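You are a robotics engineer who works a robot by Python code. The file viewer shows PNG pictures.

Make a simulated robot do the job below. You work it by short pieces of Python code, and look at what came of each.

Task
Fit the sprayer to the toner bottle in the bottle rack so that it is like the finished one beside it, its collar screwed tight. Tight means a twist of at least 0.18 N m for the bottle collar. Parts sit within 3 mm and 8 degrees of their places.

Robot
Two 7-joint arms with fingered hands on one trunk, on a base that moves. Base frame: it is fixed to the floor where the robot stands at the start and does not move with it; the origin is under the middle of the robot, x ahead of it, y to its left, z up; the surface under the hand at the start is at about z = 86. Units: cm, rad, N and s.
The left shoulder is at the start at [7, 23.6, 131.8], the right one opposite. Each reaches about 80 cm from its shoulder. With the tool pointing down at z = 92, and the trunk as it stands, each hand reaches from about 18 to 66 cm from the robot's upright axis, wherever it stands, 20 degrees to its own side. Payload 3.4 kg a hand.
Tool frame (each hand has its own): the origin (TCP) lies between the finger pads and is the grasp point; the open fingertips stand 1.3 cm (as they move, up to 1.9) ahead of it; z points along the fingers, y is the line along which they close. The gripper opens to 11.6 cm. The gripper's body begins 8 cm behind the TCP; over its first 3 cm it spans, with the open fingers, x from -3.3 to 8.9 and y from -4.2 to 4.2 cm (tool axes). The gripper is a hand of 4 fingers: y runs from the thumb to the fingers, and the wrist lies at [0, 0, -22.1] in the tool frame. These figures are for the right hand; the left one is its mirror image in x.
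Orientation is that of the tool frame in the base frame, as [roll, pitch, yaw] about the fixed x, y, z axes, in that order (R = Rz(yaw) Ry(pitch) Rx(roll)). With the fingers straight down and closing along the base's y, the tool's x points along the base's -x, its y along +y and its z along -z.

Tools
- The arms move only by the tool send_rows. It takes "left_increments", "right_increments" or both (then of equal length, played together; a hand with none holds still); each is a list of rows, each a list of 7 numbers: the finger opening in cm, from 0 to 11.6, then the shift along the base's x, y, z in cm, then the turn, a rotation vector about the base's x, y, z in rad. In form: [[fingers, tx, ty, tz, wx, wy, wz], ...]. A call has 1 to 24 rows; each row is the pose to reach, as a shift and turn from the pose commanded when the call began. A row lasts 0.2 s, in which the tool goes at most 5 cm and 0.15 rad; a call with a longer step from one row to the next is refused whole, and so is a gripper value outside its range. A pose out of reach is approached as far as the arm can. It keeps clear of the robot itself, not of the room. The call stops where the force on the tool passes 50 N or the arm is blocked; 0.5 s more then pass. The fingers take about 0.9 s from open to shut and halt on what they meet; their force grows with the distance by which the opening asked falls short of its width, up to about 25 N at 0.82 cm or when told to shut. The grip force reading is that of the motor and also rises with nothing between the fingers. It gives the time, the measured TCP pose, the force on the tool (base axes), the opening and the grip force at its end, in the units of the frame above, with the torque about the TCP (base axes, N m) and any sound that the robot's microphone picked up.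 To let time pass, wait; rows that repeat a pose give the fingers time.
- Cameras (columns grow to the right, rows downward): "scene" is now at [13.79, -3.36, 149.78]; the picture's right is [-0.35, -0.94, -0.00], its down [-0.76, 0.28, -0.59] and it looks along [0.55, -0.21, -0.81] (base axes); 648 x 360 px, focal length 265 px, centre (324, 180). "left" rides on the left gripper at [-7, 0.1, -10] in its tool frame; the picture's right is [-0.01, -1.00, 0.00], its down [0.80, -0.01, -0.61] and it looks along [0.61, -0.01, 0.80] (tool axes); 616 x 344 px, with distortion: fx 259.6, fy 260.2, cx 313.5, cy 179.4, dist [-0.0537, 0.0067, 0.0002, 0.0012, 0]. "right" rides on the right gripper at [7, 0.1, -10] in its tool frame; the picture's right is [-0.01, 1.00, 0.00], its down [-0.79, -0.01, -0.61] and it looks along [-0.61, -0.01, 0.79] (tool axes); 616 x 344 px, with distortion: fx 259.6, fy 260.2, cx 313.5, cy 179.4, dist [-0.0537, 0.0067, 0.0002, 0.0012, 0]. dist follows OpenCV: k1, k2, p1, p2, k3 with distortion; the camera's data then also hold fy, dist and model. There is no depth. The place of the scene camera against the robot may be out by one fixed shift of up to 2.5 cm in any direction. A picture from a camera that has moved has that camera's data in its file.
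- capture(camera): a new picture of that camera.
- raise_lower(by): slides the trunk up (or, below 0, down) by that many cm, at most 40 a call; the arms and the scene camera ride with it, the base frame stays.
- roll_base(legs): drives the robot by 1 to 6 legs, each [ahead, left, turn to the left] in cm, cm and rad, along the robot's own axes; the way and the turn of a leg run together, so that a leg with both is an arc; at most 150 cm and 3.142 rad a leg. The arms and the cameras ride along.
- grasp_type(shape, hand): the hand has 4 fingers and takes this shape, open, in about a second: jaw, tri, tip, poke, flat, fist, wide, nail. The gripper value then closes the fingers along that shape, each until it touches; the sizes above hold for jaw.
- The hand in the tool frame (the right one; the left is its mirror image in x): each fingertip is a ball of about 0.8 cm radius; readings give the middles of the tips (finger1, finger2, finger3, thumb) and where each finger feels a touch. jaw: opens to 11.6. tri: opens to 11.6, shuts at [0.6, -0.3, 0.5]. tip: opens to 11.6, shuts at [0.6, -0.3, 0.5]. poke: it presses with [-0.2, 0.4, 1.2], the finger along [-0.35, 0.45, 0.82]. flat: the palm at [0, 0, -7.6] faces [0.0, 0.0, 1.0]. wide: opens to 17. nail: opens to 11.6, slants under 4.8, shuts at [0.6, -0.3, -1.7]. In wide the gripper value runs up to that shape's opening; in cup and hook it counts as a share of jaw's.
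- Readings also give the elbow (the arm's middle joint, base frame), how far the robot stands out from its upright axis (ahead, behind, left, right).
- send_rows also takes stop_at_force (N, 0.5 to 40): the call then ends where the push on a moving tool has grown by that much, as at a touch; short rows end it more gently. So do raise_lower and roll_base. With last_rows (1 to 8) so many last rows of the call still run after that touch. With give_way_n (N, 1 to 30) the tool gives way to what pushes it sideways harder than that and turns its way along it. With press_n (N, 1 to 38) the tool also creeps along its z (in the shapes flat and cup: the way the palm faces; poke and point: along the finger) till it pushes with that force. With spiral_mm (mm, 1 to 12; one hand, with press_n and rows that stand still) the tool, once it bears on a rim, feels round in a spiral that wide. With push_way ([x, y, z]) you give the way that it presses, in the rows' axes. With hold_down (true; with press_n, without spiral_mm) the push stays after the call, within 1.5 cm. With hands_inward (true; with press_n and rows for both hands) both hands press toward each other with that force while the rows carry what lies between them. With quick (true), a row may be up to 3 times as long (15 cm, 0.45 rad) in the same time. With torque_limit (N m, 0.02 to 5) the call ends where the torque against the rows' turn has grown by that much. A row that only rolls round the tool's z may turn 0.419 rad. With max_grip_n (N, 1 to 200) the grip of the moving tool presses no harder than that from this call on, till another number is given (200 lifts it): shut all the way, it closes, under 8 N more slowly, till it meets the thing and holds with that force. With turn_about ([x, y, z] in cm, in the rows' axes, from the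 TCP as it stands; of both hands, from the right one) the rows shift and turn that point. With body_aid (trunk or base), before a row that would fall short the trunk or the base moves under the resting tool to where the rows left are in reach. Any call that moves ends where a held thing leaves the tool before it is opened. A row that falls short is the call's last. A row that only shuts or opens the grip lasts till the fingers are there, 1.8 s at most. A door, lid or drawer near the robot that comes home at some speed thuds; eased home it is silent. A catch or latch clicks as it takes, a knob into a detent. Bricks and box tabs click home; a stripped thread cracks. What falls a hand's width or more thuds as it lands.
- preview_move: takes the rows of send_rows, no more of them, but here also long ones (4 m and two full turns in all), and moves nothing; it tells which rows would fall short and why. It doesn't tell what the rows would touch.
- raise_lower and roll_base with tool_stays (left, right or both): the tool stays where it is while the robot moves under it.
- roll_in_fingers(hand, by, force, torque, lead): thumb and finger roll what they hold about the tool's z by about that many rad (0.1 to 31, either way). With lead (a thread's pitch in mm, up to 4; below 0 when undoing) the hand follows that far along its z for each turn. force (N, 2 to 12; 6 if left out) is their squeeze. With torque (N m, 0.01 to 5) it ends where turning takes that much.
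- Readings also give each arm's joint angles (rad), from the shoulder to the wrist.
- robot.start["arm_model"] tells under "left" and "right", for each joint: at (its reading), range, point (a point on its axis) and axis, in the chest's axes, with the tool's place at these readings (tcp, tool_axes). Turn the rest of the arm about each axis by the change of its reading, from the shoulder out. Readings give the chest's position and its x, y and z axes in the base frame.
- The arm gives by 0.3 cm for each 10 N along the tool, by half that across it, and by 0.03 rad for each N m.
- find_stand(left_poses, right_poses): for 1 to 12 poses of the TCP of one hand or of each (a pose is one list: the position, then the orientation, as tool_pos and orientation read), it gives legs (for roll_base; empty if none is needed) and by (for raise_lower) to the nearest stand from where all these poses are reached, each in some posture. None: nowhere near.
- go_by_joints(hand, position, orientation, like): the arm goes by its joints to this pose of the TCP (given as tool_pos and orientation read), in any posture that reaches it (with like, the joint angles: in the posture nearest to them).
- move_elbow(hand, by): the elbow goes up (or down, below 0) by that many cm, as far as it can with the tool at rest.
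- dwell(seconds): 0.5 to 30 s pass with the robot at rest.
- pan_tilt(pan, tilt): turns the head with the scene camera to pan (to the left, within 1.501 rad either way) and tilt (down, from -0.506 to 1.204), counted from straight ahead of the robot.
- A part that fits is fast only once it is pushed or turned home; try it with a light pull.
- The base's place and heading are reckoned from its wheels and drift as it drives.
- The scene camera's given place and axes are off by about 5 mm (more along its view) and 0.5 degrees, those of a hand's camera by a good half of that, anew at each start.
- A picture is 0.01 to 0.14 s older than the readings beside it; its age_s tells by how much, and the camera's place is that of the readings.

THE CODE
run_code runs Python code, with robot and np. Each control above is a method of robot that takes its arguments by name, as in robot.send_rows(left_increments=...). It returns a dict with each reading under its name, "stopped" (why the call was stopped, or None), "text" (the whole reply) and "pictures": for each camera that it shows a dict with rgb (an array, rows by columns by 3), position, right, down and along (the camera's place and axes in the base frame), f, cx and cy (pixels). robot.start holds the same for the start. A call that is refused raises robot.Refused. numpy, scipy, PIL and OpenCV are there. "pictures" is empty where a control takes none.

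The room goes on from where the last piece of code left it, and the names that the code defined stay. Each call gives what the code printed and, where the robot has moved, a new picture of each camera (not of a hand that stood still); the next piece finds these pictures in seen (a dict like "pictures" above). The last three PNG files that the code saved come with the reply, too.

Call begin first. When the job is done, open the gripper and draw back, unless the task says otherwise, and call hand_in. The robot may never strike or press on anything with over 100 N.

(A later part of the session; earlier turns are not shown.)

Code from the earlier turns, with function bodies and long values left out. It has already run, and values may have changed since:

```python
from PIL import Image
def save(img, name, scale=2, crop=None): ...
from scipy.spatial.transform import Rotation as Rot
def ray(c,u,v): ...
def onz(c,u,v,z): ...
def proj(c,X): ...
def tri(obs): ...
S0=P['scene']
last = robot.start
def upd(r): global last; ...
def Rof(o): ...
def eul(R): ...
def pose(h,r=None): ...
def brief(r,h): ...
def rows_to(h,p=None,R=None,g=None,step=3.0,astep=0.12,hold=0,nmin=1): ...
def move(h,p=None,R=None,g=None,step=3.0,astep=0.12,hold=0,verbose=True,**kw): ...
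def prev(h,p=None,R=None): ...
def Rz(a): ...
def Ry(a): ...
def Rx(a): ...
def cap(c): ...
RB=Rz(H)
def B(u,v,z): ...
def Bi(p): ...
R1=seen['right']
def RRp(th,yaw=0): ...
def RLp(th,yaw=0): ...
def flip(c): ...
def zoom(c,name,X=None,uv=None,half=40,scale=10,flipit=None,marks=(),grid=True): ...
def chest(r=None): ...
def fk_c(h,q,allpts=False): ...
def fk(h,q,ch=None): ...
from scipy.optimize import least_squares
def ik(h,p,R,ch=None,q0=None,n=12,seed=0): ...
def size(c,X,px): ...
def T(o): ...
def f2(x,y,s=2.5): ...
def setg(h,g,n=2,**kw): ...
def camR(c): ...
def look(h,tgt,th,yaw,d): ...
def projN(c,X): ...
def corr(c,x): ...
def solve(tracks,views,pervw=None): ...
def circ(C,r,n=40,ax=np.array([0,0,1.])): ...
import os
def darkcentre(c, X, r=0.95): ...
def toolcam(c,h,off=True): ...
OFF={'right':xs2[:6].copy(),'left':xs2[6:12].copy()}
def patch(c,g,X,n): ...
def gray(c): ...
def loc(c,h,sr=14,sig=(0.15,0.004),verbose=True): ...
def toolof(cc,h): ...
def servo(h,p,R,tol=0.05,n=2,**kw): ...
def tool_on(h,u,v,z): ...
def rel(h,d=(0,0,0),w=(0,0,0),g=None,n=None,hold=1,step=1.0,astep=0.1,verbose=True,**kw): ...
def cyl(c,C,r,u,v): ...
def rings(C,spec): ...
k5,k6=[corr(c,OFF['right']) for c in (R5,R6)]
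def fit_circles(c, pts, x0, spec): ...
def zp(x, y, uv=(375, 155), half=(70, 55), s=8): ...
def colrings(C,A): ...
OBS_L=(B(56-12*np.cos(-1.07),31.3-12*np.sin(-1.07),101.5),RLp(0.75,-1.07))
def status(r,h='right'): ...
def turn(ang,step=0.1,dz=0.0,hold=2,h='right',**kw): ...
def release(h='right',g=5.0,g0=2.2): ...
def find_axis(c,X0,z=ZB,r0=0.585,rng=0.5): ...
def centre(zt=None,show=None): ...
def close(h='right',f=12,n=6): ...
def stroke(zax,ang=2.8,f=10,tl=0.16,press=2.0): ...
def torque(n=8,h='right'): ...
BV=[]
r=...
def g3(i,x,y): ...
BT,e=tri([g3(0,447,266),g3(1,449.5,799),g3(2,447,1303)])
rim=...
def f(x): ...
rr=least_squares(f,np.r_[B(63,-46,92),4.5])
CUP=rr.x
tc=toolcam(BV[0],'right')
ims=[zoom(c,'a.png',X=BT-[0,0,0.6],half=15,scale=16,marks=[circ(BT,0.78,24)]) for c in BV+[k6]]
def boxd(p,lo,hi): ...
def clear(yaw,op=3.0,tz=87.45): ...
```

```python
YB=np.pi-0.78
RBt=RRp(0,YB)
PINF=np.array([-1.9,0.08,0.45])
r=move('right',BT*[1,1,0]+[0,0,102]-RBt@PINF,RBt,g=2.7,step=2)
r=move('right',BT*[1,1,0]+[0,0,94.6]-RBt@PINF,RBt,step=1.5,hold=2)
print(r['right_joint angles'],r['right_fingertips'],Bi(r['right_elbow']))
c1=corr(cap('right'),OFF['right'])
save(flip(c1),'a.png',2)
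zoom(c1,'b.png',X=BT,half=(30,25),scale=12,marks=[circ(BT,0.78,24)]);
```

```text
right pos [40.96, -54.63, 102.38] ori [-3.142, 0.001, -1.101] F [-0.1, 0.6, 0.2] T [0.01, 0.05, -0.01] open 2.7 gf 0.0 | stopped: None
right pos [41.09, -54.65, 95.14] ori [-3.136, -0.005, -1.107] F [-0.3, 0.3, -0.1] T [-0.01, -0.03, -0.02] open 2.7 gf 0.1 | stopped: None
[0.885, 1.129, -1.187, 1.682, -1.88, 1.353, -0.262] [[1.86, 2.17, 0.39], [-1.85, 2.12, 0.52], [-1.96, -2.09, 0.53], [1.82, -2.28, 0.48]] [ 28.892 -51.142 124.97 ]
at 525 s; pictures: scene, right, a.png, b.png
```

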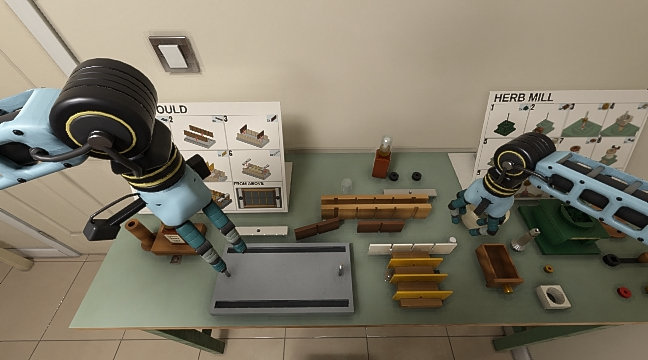

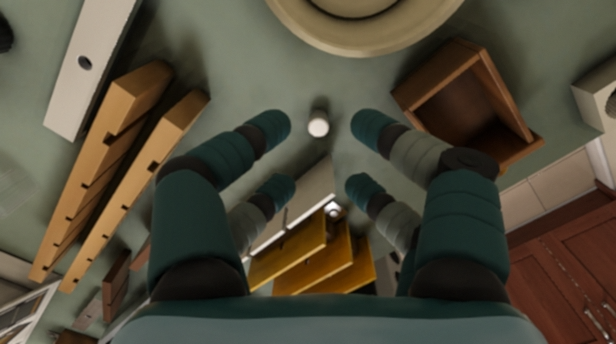

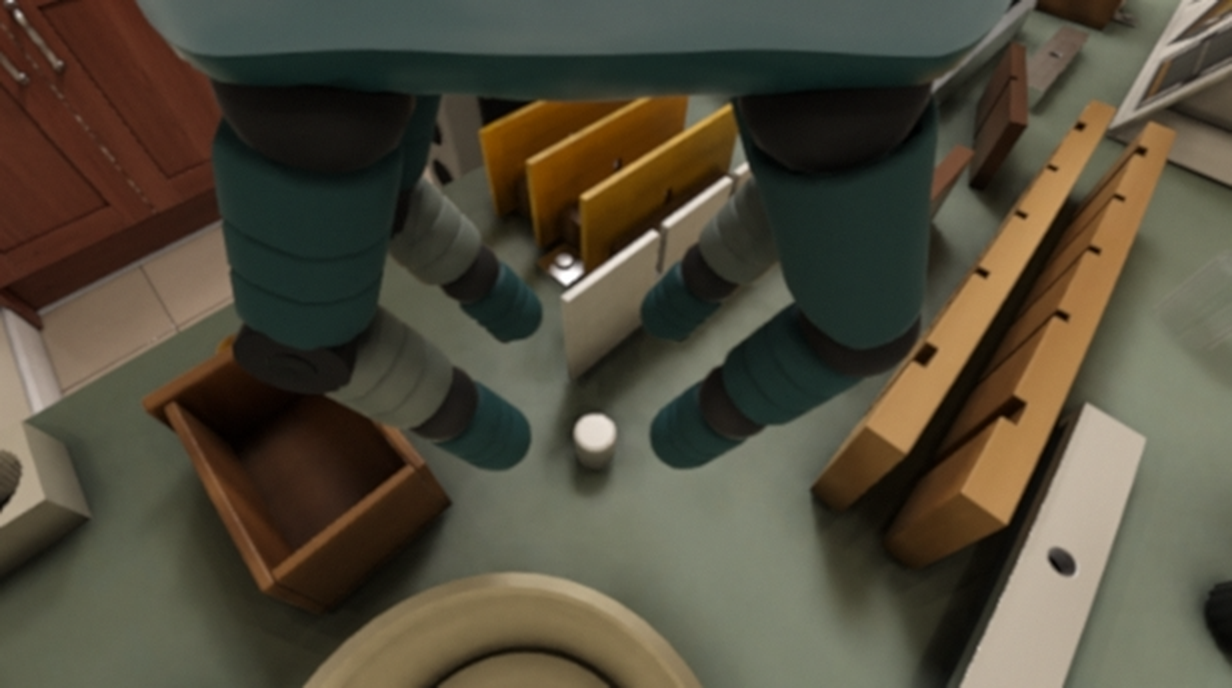

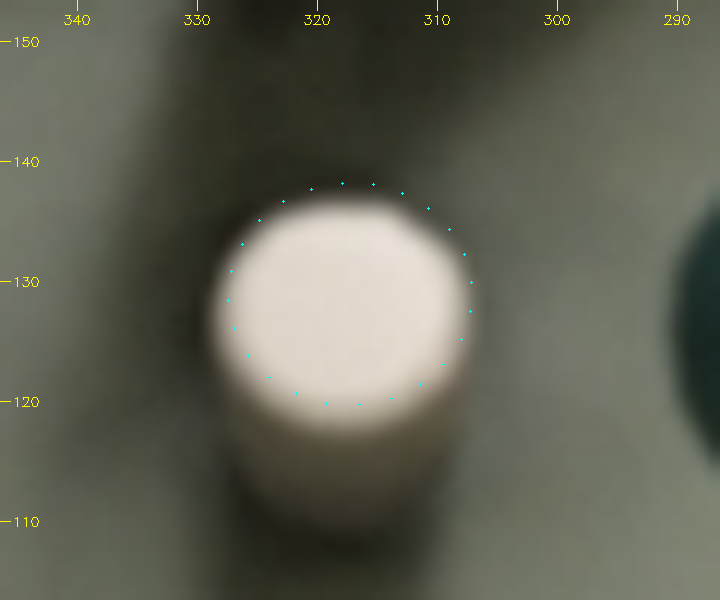

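```python
pt,Rt=toolof(c1,'right')
BT2,e=tri([g3(0,447,266),g3(1,449.5,799),g3(2,447,1303),(c1,318.0,127.2)]); print(Bi(BT2),e)
Bn=onz(c1,318.0,127.2,87.55); print('button in tool',Rt.T@(Bn-pt))
X,e=tri([g3(1,494,853),g3(2,424,1373),(c1,*f2(424,466,2))]); print('drawer corner',Bi(X),e,Rt.T@(X-pt))
X=onz(c1,*f2(515,573,2),92.8); print('cup rim',Rt.T@(X-pt))
X=onz(c1,*f2(562,297,2),92.0); print('divider',Rt.T@(X-pt))
cr=c1; print('far mid',tool_on('right',(296+344.5)/2,186,0.45))
wfix=Rot.from_matrix(RBt@Rt.T).as_rotvec(); print(wfix)
d=Bn*[1,1,0]+[0,0,90]-RBt@PINF-pt
rel('right',d*[1,1,0],w=wfix,verbose=False)
r=rel('right',d*[0,0,1],step=0.4,stop_at_force=2.5); print(r.get('right_touch'))
c2=corr(cap('right'),OFF['right']); pt,Rt=toolof(c2,'right')
zoom(c2,'b.png',X=Bn,half=(50,40),scale=10,marks=[circ(Bn,0.78,24),(pt+Rt@PINF)*[1,1,0]+[0,0,87.55]]);
```

```text
[ 55.04  -37.424  87.506] [0.11, 0.09, 0.12, 0.11]
button in tool [-1.69   0.094  7.553]
drawer corner [ 52.577 -42.958  89.19 ] [0.12, 0.14, 0.09] [0.355 5.688 5.896]
cup rim [4.47  1.852 2.328]
divider [-4.636  1.169  3.082]
far mid [-1.713  0.115  0.45 ]
[0.003 0.007 0.005]
right pos [41.24, -54.87, 90.66] ori [3.141, 0.005, -1.1] F [0.0, -0.3, -0.1] T [0.01, -0.03, -0.03] open 2.7 gf 0.0 | stopped: None
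None
at 529 s; pictures: scene, right, b.png
```

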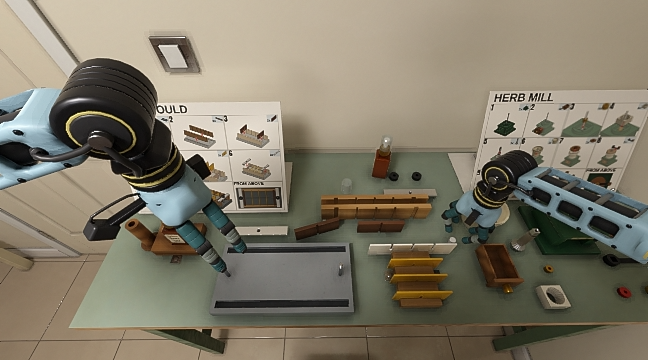

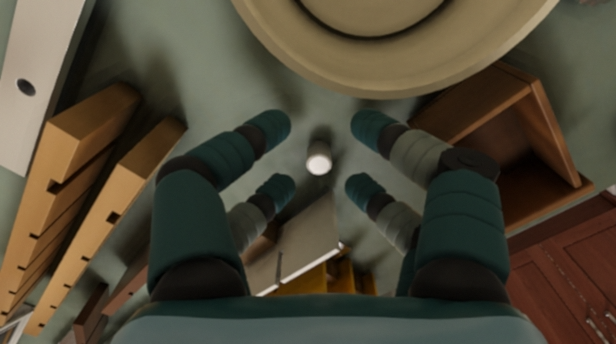

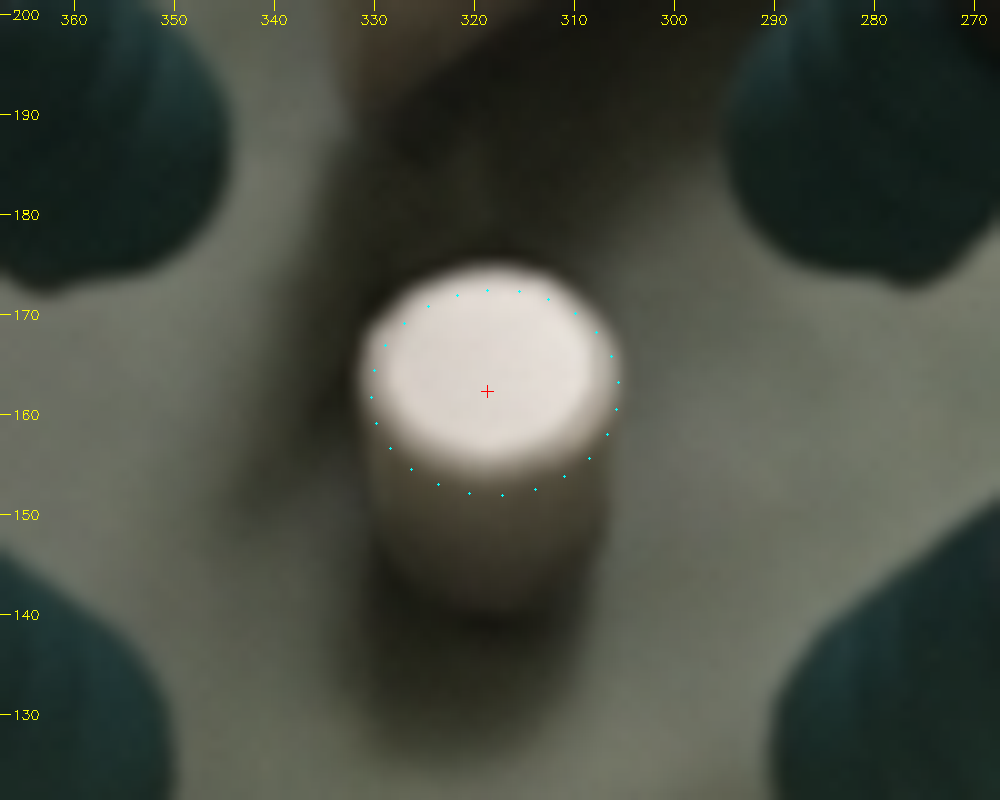

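```python
r=rel('right',Rt@np.array([-0.08,0,0])+[0,0,-2.6],step=0.3,stop_at_force=2.5); print(r.get('right_touch'))
r=rel('right',[0,0,-0.8],step=0.08,stop_at_force=2); print(r.get('right_touch'))
c2=corr(cap('right'),OFF['right']); pt,Rt=toolof(c2,'right'); print(Bi(pt))
tc=toolcam(c2,'right')
zoom(tc,'b.png',X=PINF,half=(50,40),scale=10,marks=[circ([-1.9,0.08,-0.25],0.78,24),circ([-1.9,0.08,1.33],0.78,24)]);
```

```text
right pos [41.21, -54.91, 87.89] ori [3.141, 0.005, -1.1] F [-0.1, 0.4, 0.2] T [0.01, -0.01, -0.03] open 2.7 gf 0.0 | stopped: None
None
right pos [41.33, -54.84, 87.36] ori [3.141, 0.005, -1.1] F [-0.3, 0.3, 0.7] T [0.0, 0.02, -0.01] open 2.71 gf 0.0 | stopped: stopped in row 10 (right hand): the force on the tool changed by as much as was asked; the commanded pose now lies on the row's line, as far along as the tool got
None
[ 56.433 -38.838  87.334]
at 534 s; pictures: scene, right, b.png
```

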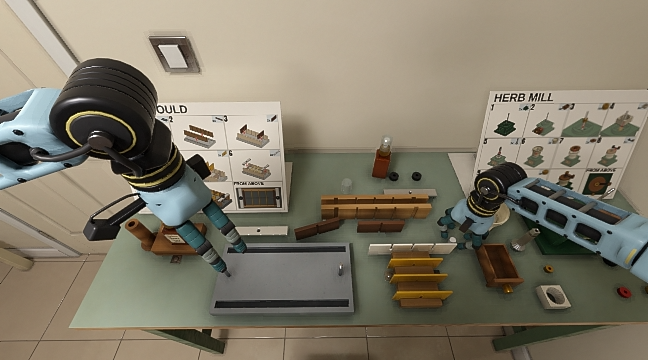

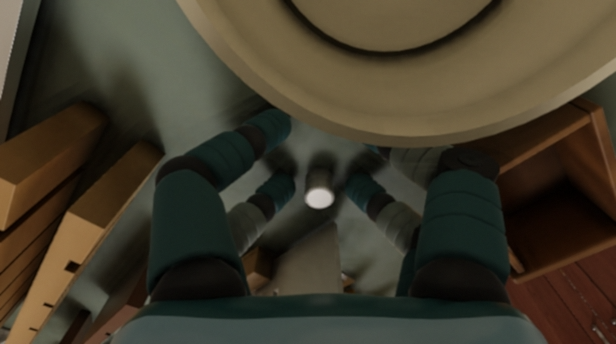

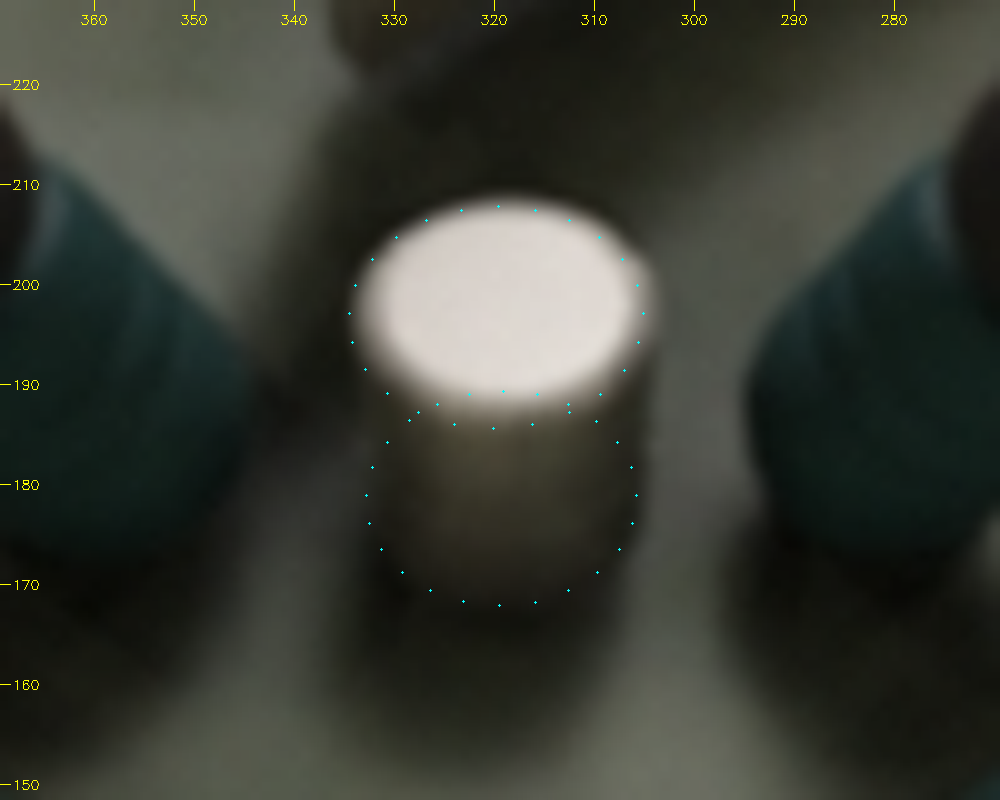

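```python
r=rel('right',[0,0,0.08],n=1,verbose=False)
r=close(f=6,n=8); brief(r,'right'); print(r['right_fingertips'],r.get('right_touch'),r['right_mean force'])
c2=corr(cap('right'),OFF['right']); tc=toolcam(c2,'right'); ptg,Rtg=toolof(c2,'right')
zoom(tc,'b.png',X=PINF,half=(50,40),scale=10,marks=[circ([-1.9,0.08,-0.17],0.78,24),circ([-1.9,0.08,1.41],0.78,24)]);
```

```text
right pos [41.22, -54.75, 87.33] ori [3.141, 0.005, -1.1] F [-0.6, -0.1, -0.1] T [-0.03, -0.01, 0.01] open 0.22 gf 5.9 | stopped: None
[[1.88, 0.66, 0.42], [-1.91, 1.39, 0.47], [-1.91, -1.47, 0.36], [1.83, -0.39, 0.31]] [None, [-1.9, 0.86, 0.4], [-1.84, -0.82, 0.35], None] [0.1, -0.03, 0.05]
at 537 s; pictures: scene, right, b.png
```

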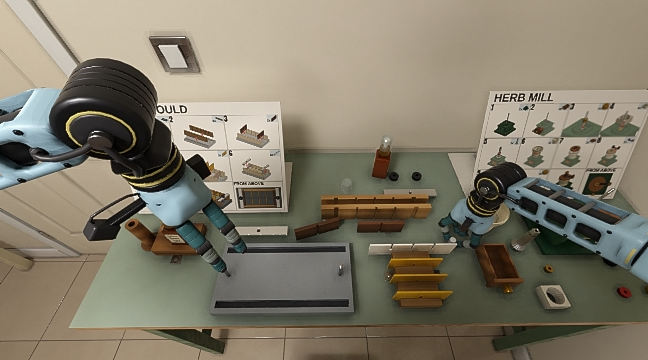

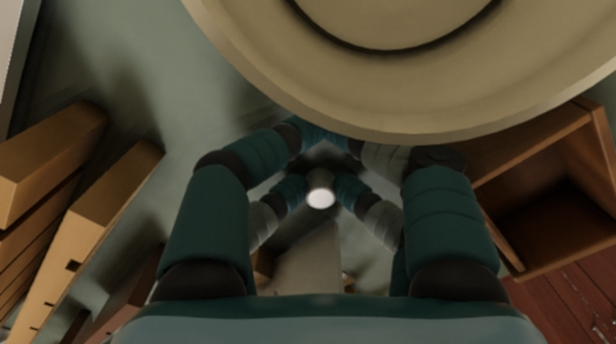

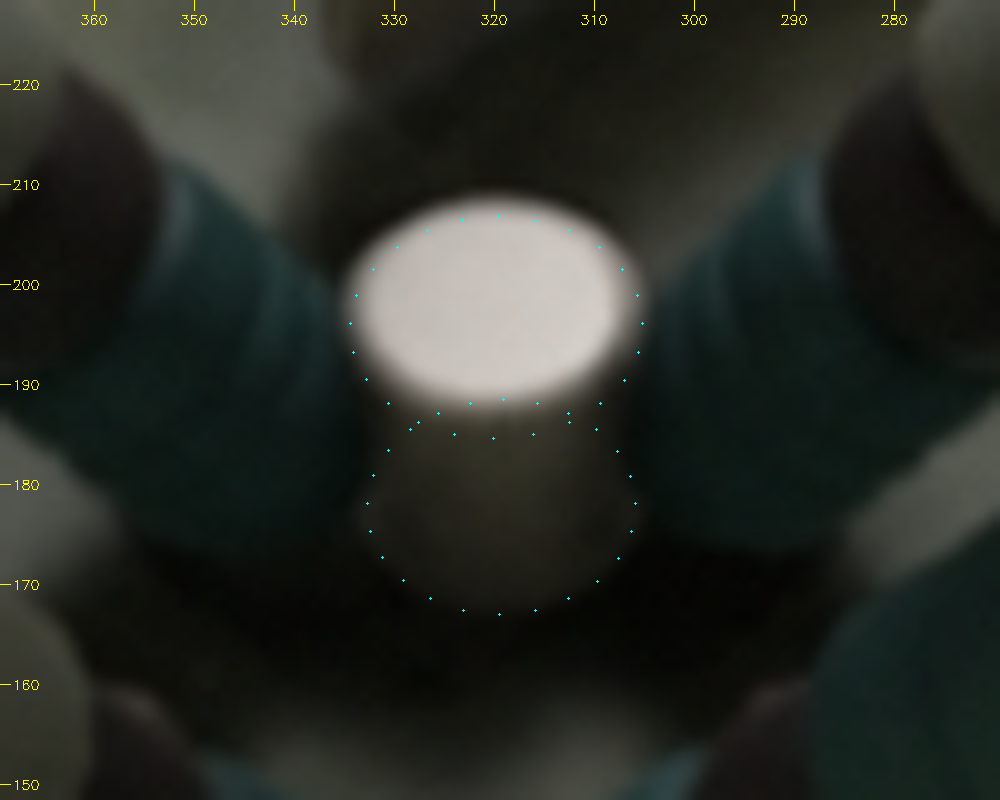

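```python
r=close(f=9,n=4); print(r.get('right_touch'))
r=rel('right',[0,0,8],step=0.5,stop_at_force=3); print(r.get('right_touch'))
c3=cap('right')
r=rel('right',[0,0,10],step=1.5); print(r.get('right_touch'))
YP=YB-0.41
r=move('right',B(50,-24,107),RRp(0,YP),step=2.5); print(r.get('right_touch'))
r=upd(robot.roll_base(legs=[[-3,0,0],[0,39,0]]))
print(r['robot x, y, heading'],Bi([*r['robot x, y, heading'][:2],0]),r['stopped'],r.get('right_touch'))
print(Bi(pose('left')[0]),Bi(pose('right')[0]))
c4=cap('right')
ims=[zoom(toolcam(c,'right'),'b.png',X=PINF,half=(35,35),scale=10,marks=[circ([-1.9,0.08,-0.25],0.78,24),circ([-1.9,0.08,1.35],0.78,24)]) for c in (c3,c4)]
Image.fromarray(np.hstack(ims)).save('b.png')
```

```text
[None, [-1.91, 0.78, 0.48], [-1.89, -0.83, 0.35], None]
right pos [41.2, -54.85, 95.55] ori [-3.14, 0.004, -1.101] F [-0.5, -0.4, 0.3] T [0.01, -0.01, 0.0] open 0.22 gf 9.2 | stopped: None
[None, [-1.86, 0.8, 0.41], [-1.91, -0.8, 0.43], None]
right pos [41.2, -54.87, 105.42] ori [-3.14, 0.004, -1.1] F [0.3, 0.5, 0.9] T [0.0, 0.0, 0.0] open 0.22 gf 8.5 | stopped: None
[None, [-1.89, 0.83, 0.41], [-2.0, -0.78, 0.41], None]
right pos [39.75, -38.51, 107.1] ori [-3.141, -0.004, -1.517] F [0.6, -0.5, 0.4] T [0.0, 0.02, 0.01] open 0.22 gf 9.4 | stopped: None
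[None, [-1.9, 0.8, 0.37], [-2.0, -0.84, 0.34], None]
[18.61, 30.3, -0.334] [ 7.961 34.656  0.   ] None [None, [-1.9, 0.84, 0.4], [-2.01, -0.82, 0.38], None]
[ 42.074  52.545 114.03 ] [ 47.289  14.583 107.04 ]
at 550 s; pictures: scene, right, left, b.png
```

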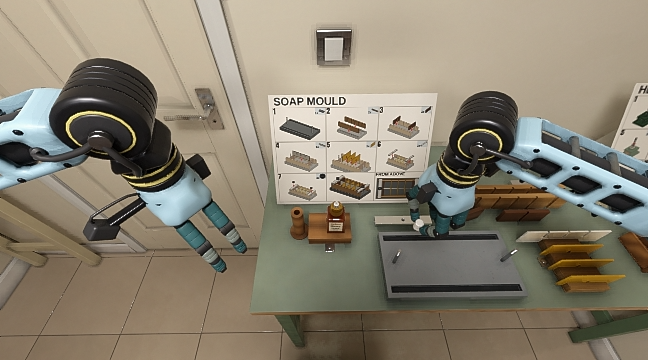

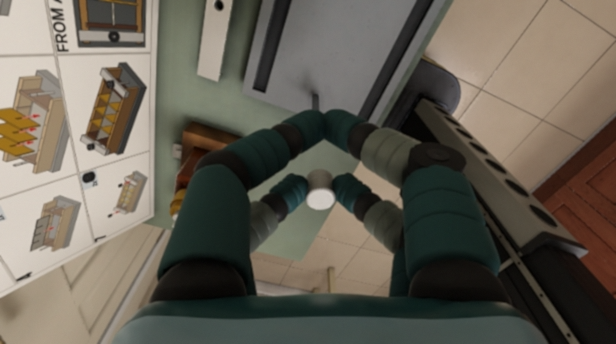

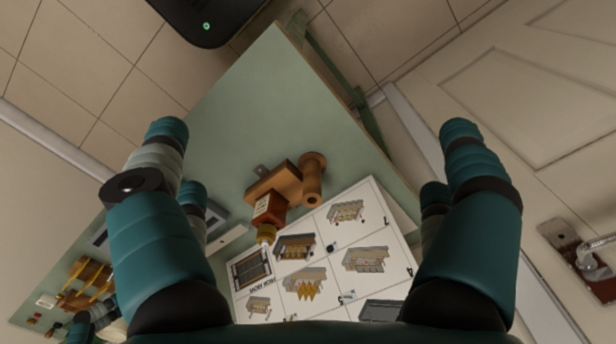

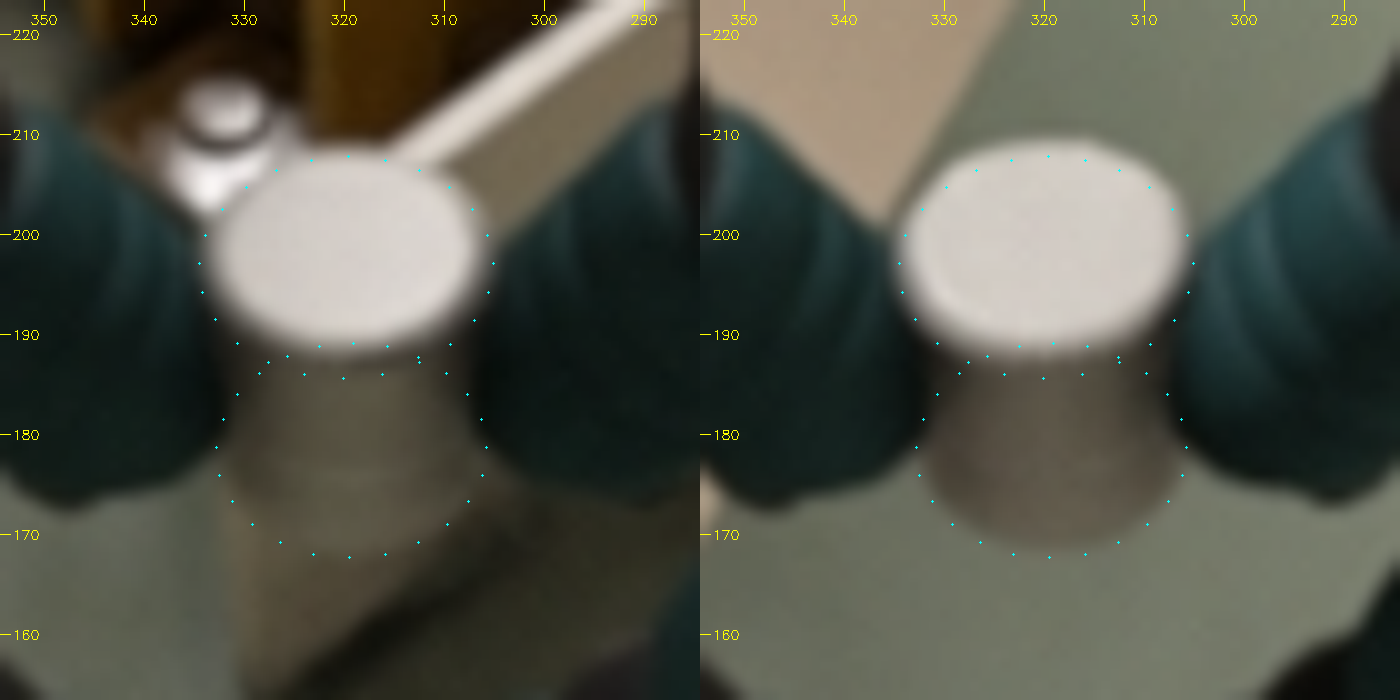

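```python
OBS_L=(B(56-11*np.cos(-0.62),31.3-11*np.sin(-0.62),101.8),RLp(0.72,-0.62))
print(ik('left',*OBS_L,q0=np.array(last['left_joint angles']),n=0))
r=move('left',OBS_L[0]+B(-1,4,6),OBS_L[1],verbose=False)
r=move('left',*OBS_L,step=2)
print(r['left_joint angles'],Bi(r['left_elbow']))
cl0=loc(cap('left'),'left',sig=(0.5,0.008))
STEM=B(56.03,31.28,100.1)
BB_T=np.array([-1.96,0.08,1.35]); RP=RRp(0,YP)
r=move('right',STEM+[0,0,4]-RP@BB_T,RP,step=2)
r=move('right',STEM+[0,0,1.2]-RP@BB_T,RP,step=1,hold=2)
cl=loc(cap('left'),'left',sig=(0.5,0.008)); cr=loc(cap('right'),'right',sig=(0.5,0.008))
zoom(cl0,'c.png',X=STEM-[0,0,6],half=(50,80),scale=6,marks=[STEM])
zoom(cl,'a.png',X=STEM+[0,0,0.5],half=(35,35),scale=13,marks=[STEM])
zoom(cr,'b.png',X=STEM+[0,0,0.5],half=(40,40),scale=11,marks=[STEM]);
```

```text
[array([ 0.493,  0.751, -1.148,  2.361, -2.862,  1.246,  2.336])]
left pos [56.6, 20.53, 101.83] ori [-3.137, -0.721, -0.951] F [1.3, -0.3, 0.8] T [-0.04, 0.03, 0.01] open 11.59 gf 0.0 | stopped: None
[0.944, 0.831, -1.569, 2.375, -2.817, 1.157, 2.641] [ 32.368  76.247 120.74 ]
loc left 75 shift(bench) [-0.146  0.225 -0.009] rot [ 0.003 -0.    -0.001] med px 0.047539729606327796
right pos [63.38, 9.94, 105.52] ori [3.14, -0.004, -1.519] F [-0.2, 0.3, -0.5] T [0.0, 0.02, 0.06] open 0.22 gf 9.0 | stopped: None
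right pos [63.31, 9.68, 102.66] ori [-3.14, 0.005, -1.51] F [-0.1, 0.2, 0.0] T [0.0, 0.04, -0.01] open 0.22 gf 9.1 | stopped: None
loc left 50 shift(bench) [-0.204  0.168  0.015] rot [-0.002  0.003 -0.   ] med px 0.08080448353382508
loc right 33 shift(bench) [-0.233  0.237 -0.003] rot [-0.001  0.001 -0.003] med px 0.10310503041819175
at 557 s; pictures: scene, right, left, c.png, a.png, b.png
```

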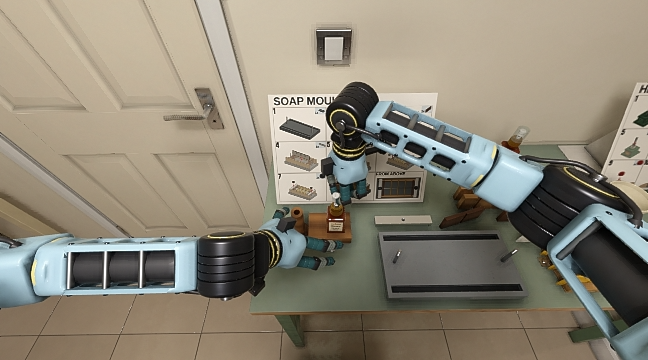

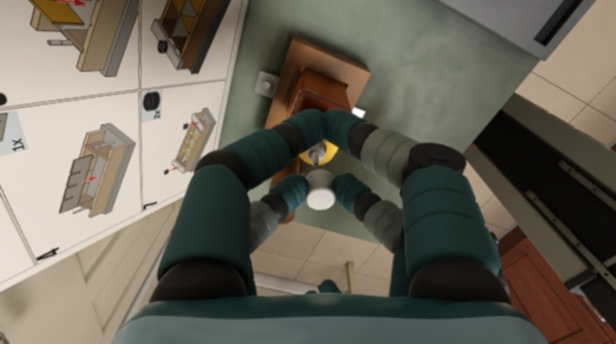

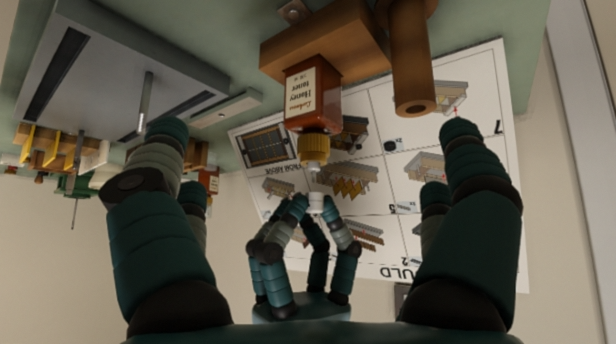

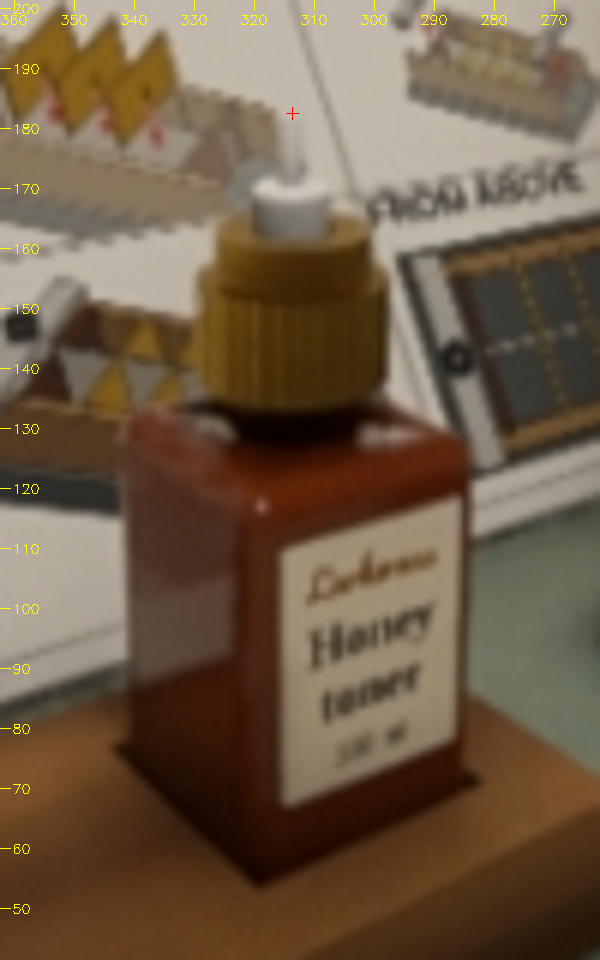

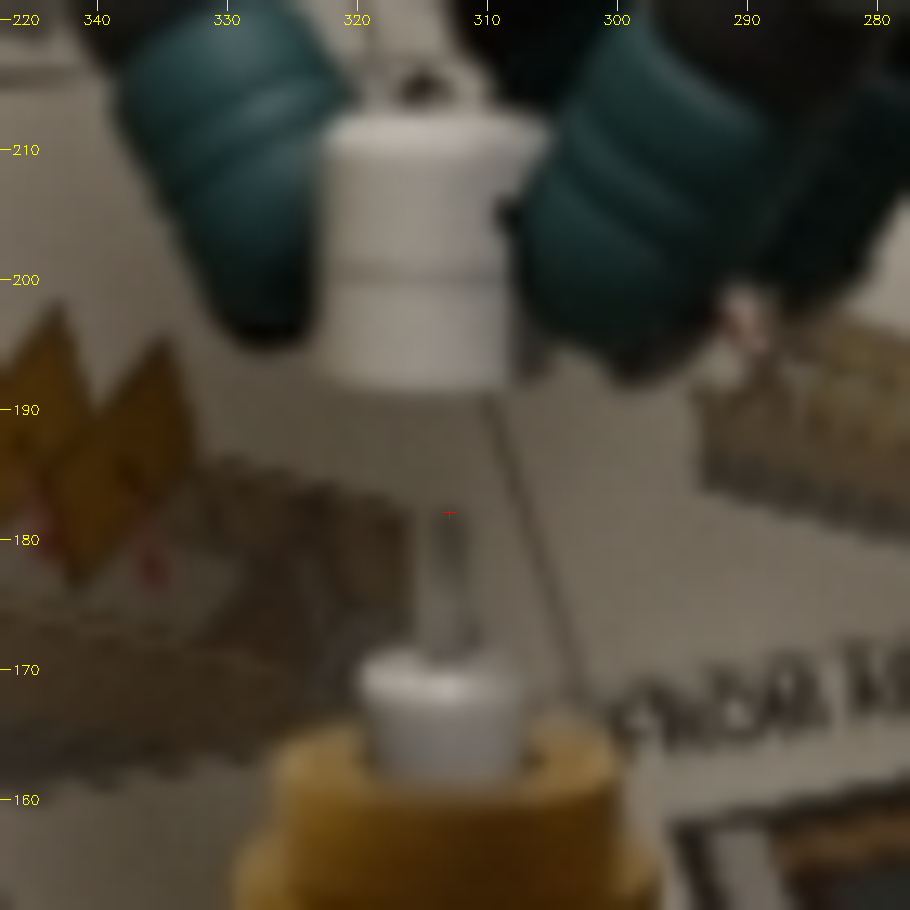

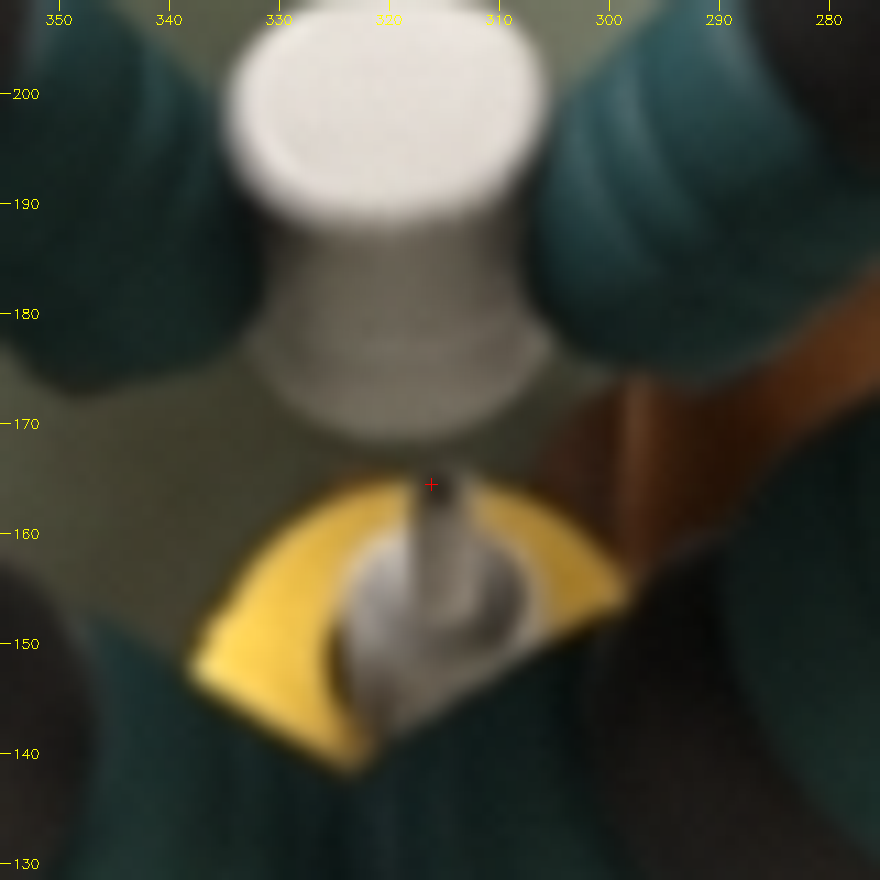

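```python
ST,e=tri([(cl,313.3,182),(cr,315.6,164)]); print('stem',Bi(ST),e)
Bt,e=tri([(cl,314.3,211.7),(cr,320.2,199.3)]); print('btn top',Bi(Bt),e)
Bb,e=tri([(cl,314.2,193),(cr,319.3,178.7)]); print('btn bot',Bi(Bb),e)
pt,Rt=toolof(cr,'right'); print(Rt.T@(Bt-pt),Rt.T@(Bb-pt),RB.T@Rt[:,2])
# label direction: both edges are level
for a,b in (((315.7,109.7),(285.6,118.8)),((315.5,66.7),(286.3,78))):
    A_=Bi(onz(cl0,*a,94.27));B_=Bi(onz(cl0,*b,94.27)); print('label edge turn',np.arctan2(-(A_-B_)[0],(A_-B_)[1]),A_,B_)
a,b=(319,53.5),(282,71.3); A_=Bi(onz(cl0,*a,89.06));B_=Bi(onz(cl0,*b,89.06)); print('pocket',np.arctan2(-(A_-B_)[0],(A_-B_)[1]),A_,B_)
def cylpt(c,C,r,u,v):
    p,d=ray(c,u,v); q=(p-C)[:2]; a=d[:2]@d[:2]; b=2*q@d[:2]; cc_=q@q-r*r
    t=(-b-np.sqrt(max(b*b-4*a*cc_,0)))/(2*a); return p+t*d
for u in (308,308.5,309): 
    X=Bi(cylpt(cl,Bt,0.79,u,205)-Bt); print('nozzle',np.arctan2(-X[1],-X[0]))
for c,uv,C in ((BV[0],(313.9,156.5),(317.2,165.3)),(BV[1],(318.1,145.7),(315.8,154.0))):
    Cc=onz(c,*C,87.55); X=Bi(cylpt(c,Cc,0.79,*uv)-Cc); print('nozzle on bench',np.arctan2(-X[1],-X[0]))
print('grasp yaw',np.arctan2(*(-(RB.T@Rtg)[:2,0][::-1])),'now',np.arctan2(*(-(RB.T@Rt)[:2,0][::-1])))
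```

```text
stem [ 56.079  31.281 100.088] [0.01, 0.01]
btn top [ 55.724  31.592 102.829] [0.04, 0.04]
btn bot [ 55.788  31.529 101.148] [0.06, 0.06]
[-2.071  0.065 -0.276] [-1.981  0.037  1.405] [ 0.002  0.006 -1.   ]
label edge turn -0.03539956403498119 [53.809 33.083 94.27 ] [53.691 29.761 94.27 ]
label edge turn -0.057010188064948786 [48.871 36.481 94.27 ] [48.738 34.143 94.27 ]
pocket 0.014807554885652338 [53.599 33.609 89.06 ] [53.665 29.156 89.06 ]
nozzle 0.08343334404612007
nozzle 0.012996215272460226
nozzle -0.0537114546057889
nozzle on bench 0.43394484441541603
nozzle on bench 0.38733365305357015
grasp yaw 2.3666293052017515 now 1.9600410304177418
at 557 s; pictures: none, as the robot has not moved
```

```python
BB_T=Rt.T@(Bb-pt)
Rn=Rz(-0.055)@Rt
d=ST+[0,0,0.4]-Rn@BB_T-pt
rel('right',d*[1,1,0],w=[0,0,-0.055],n=2,hold=1,verbose=False)
rel('right',d*[0,0,1],n=3,hold=3)
cl=loc(cap('left'),'left',sig=(0.5,0.008)); cr=loc(cap('right'),'right',sig=(0.5,0.008))
pt,Rt=toolof(cr,'right'); print(Bi(pt+Rt@BB_T),Bi(ST))
mk=[ST,circ(ST+[0,0,0.4],0.78,30),circ(ST+[0,0,2.05],0.78,30),circ(ST-[0,0,1.15],0.585,24)]
a=zoom(cl,'a.png',X=ST+[0,0,0.5],half=(22,28),scale=16,marks=mk)
b=zoom(cr,'b.png',X=ST+[0,0,0.7],half=(28,32),scale=14,marks=mk)
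Image.fromarray(np.hstack([a,b])).save('a.png'); os.remove('b.png')
```

```text
right pos [63.34, 9.38, 101.93] ori [3.141, 0.006, -1.562] F [1.1, 1.5, -0.3] T [-0.03, 0.01, -0.02] open 0.22 gf 8.8 | stopped: None
loc left 47 shift(bench) [-0.2    0.17   0.014] rot [-0.002  0.003 -0.   ] med px 0.07161654621815217
loc right 33 shift(bench) [-0.072  0.236 -0.026] rot [-0.003  0.001 -0.004] med px 0.09409786107758578
[ 56.155  31.278 100.417] [ 56.079  31.281 100.088]
at 559 s; pictures: scene, right, a.png
```

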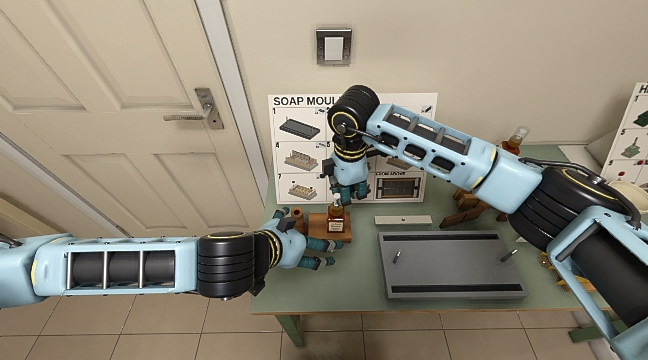

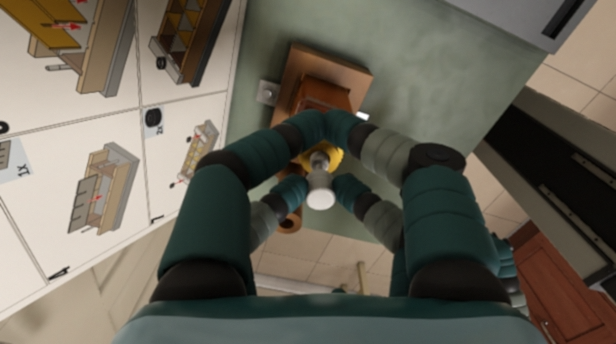

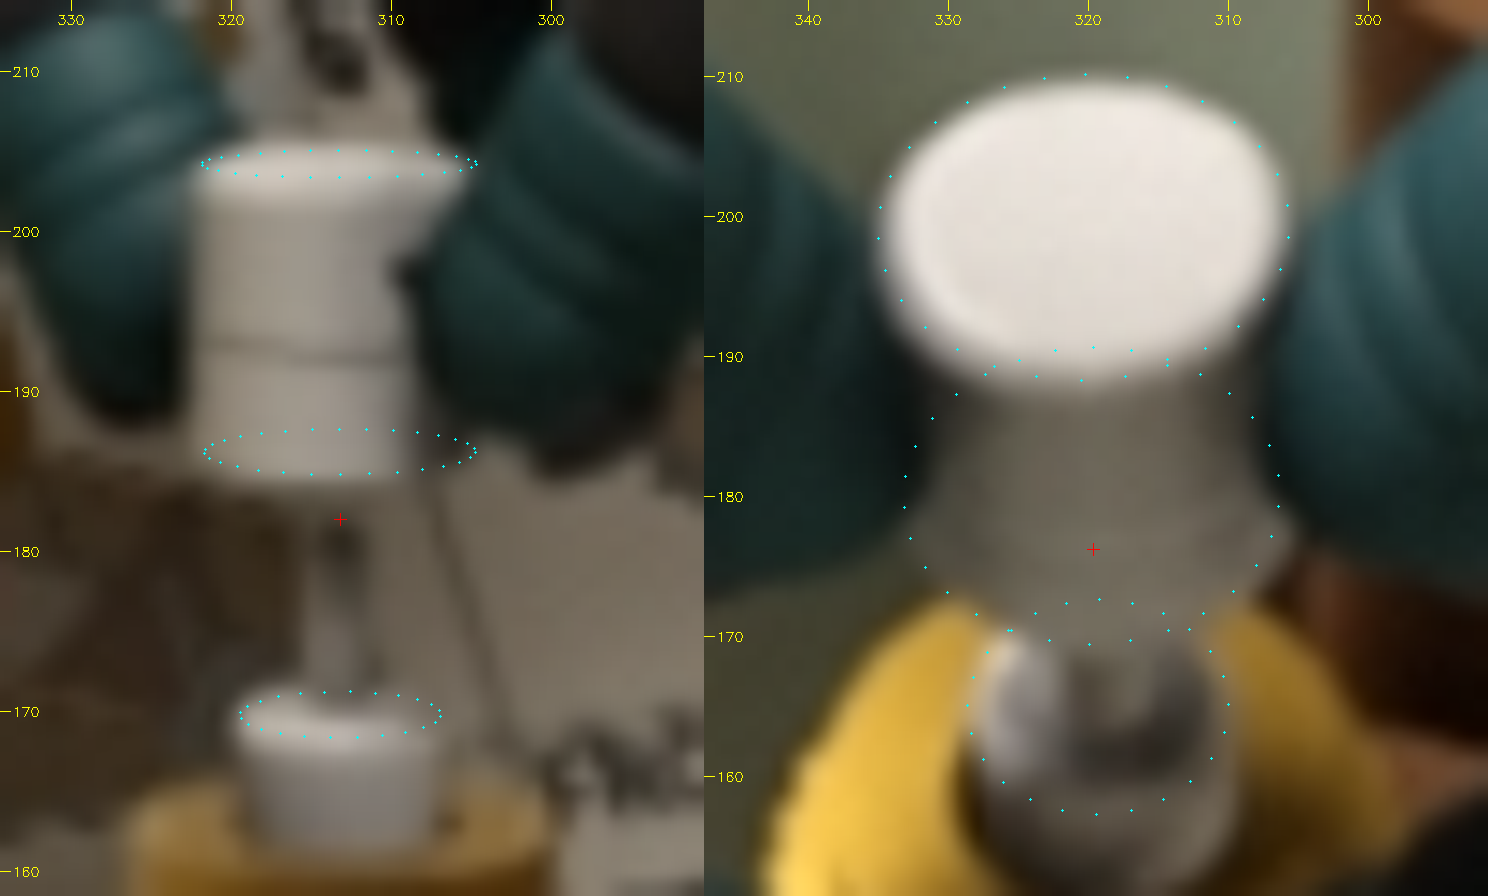

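```python
def sounds(r):
    for l in r['text'].split('\n'):
        if any(k in l.lower() for k in ('sound','heard','click','crack','thud','snap','micro')): print('   >>',l)
rel('right',-0.04*np.array(cl['right'])*[1,1,0],n=1,hold=2,verbose=False)
r=rel('right',[0,0,-1.15],n=23,stop_at_force=4); sounds(r)
r=upd(robot.dwell(seconds=1)); print(r['right_mean force'],r['right_touch'],r['right_tool_pos']); sounds(r)
def look2():
    global cl,cr
    cl=loc(cap('left'),'left',sig=(0.5,0.008),verbose=False); cr=loc(cap('right'),'right',sig=(0.5,0.008),verbose=False)
    pt,Rt=toolof(cr,'right'); print('button bottom by hand',Bi(pt+Rt@BB_T),Bi(ST))
    mk=[circ(ST*[1,1,0]+[0,0,99.2],0.78,30),circ(ST*[1,1,0]+[0,0,100.82],0.78,30)]
    a=zoom(cl,'a.png',X=ST+[0,0,-0.3],half=(22,28),scale=16,marks=mk)
    b=zoom(cr,'a.png',X=ST+[0,0,0],half=(28,32),scale=14,marks=mk)
    Image.fromarray(np.hstack([a,b])).save('a.png')
look2()
```

```text
right pos [63.26, 9.31, 101.3] ori [3.141, 0.006, -1.562] F [0.4, -0.3, 1.1] T [0.05, 0.01, 0.02] open 0.21 gf 8.6 | stopped: stopped in row 18 (right hand): the force on the tool changed by as much as was asked; the commanded pose now lies on the row's line, as far along as the tool got
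[-0.24, 0.21, 1.75] [None, [-1.92, 0.87, 0.42], [-1.95, -0.83, 0.34], None] [63.28, 9.34, 101.29]
button bottom by hand [56.121 31.208 99.818] [ 56.079  31.281 100.088]
at 565 s; pictures: scene, right, a.png
```

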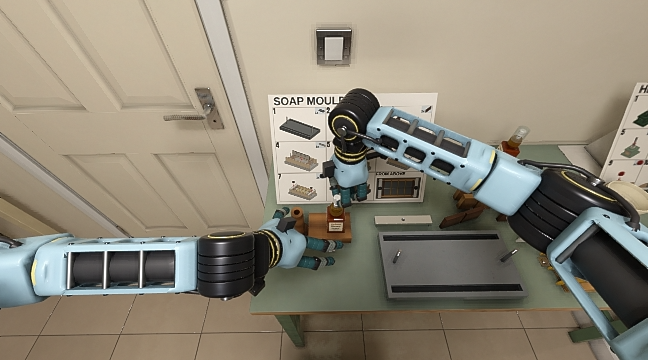

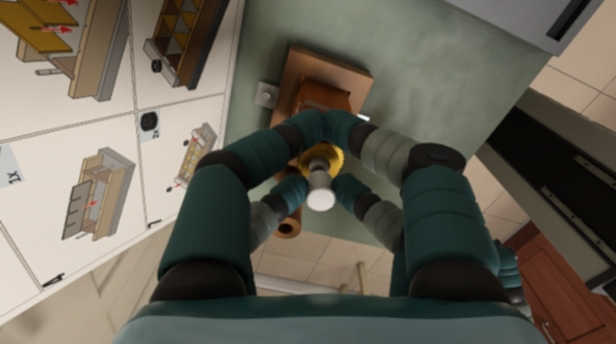

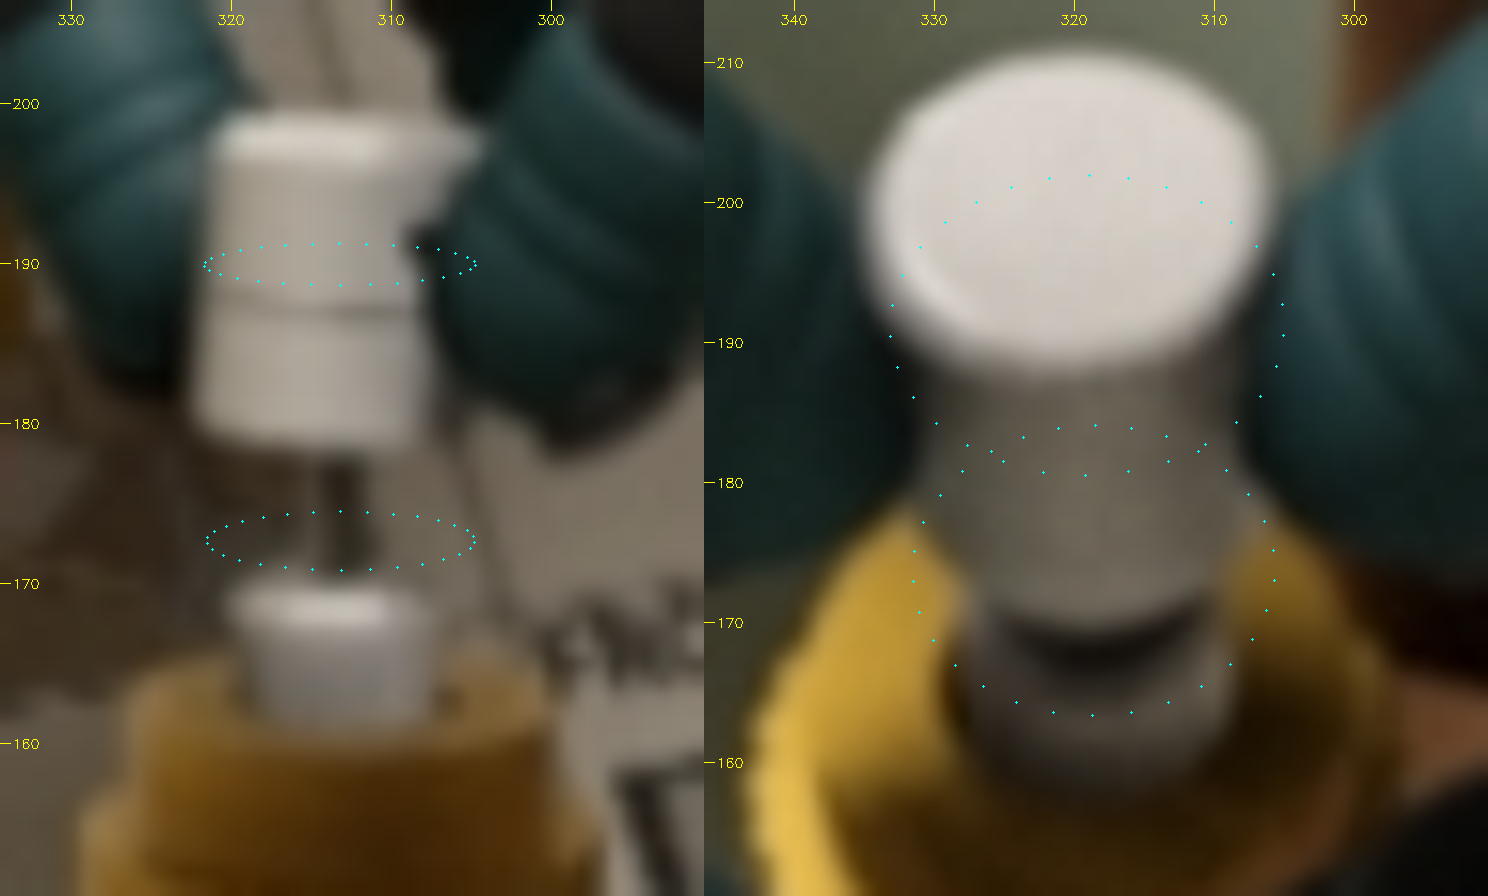

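```python
r=close(f=12,n=3)
r=rel('right',[0,0,-0.8],n=20,stop_at_force=7); sounds(r)
r=upd(robot.dwell(seconds=1)); print(r['right_mean force'],r['right_touch'],r['right_tool_pos']); sounds(r)
look2()
```

```text
right pos [63.28, 9.3, 101.12] ori [-3.139, 0.013, -1.562] F [0.0, 0.1, 1.8] T [0.03, 0.0, 0.0] open 0.26 gf 11.9 | stopped: stopped in row 19 (right hand): the force on the tool changed by as much as was asked; the commanded pose now lies on the row's line, as far along as the tool got
[-0.2, -0.37, 1.35] [None, [-1.89, 0.75, 0.36], [-1.94, -0.74, 0.42], None] [63.28, 9.32, 101.13]
button bottom by hand [56.102 31.219 99.641] [ 56.079  31.281 100.088]
at 571 s; pictures: scene, a.png
```

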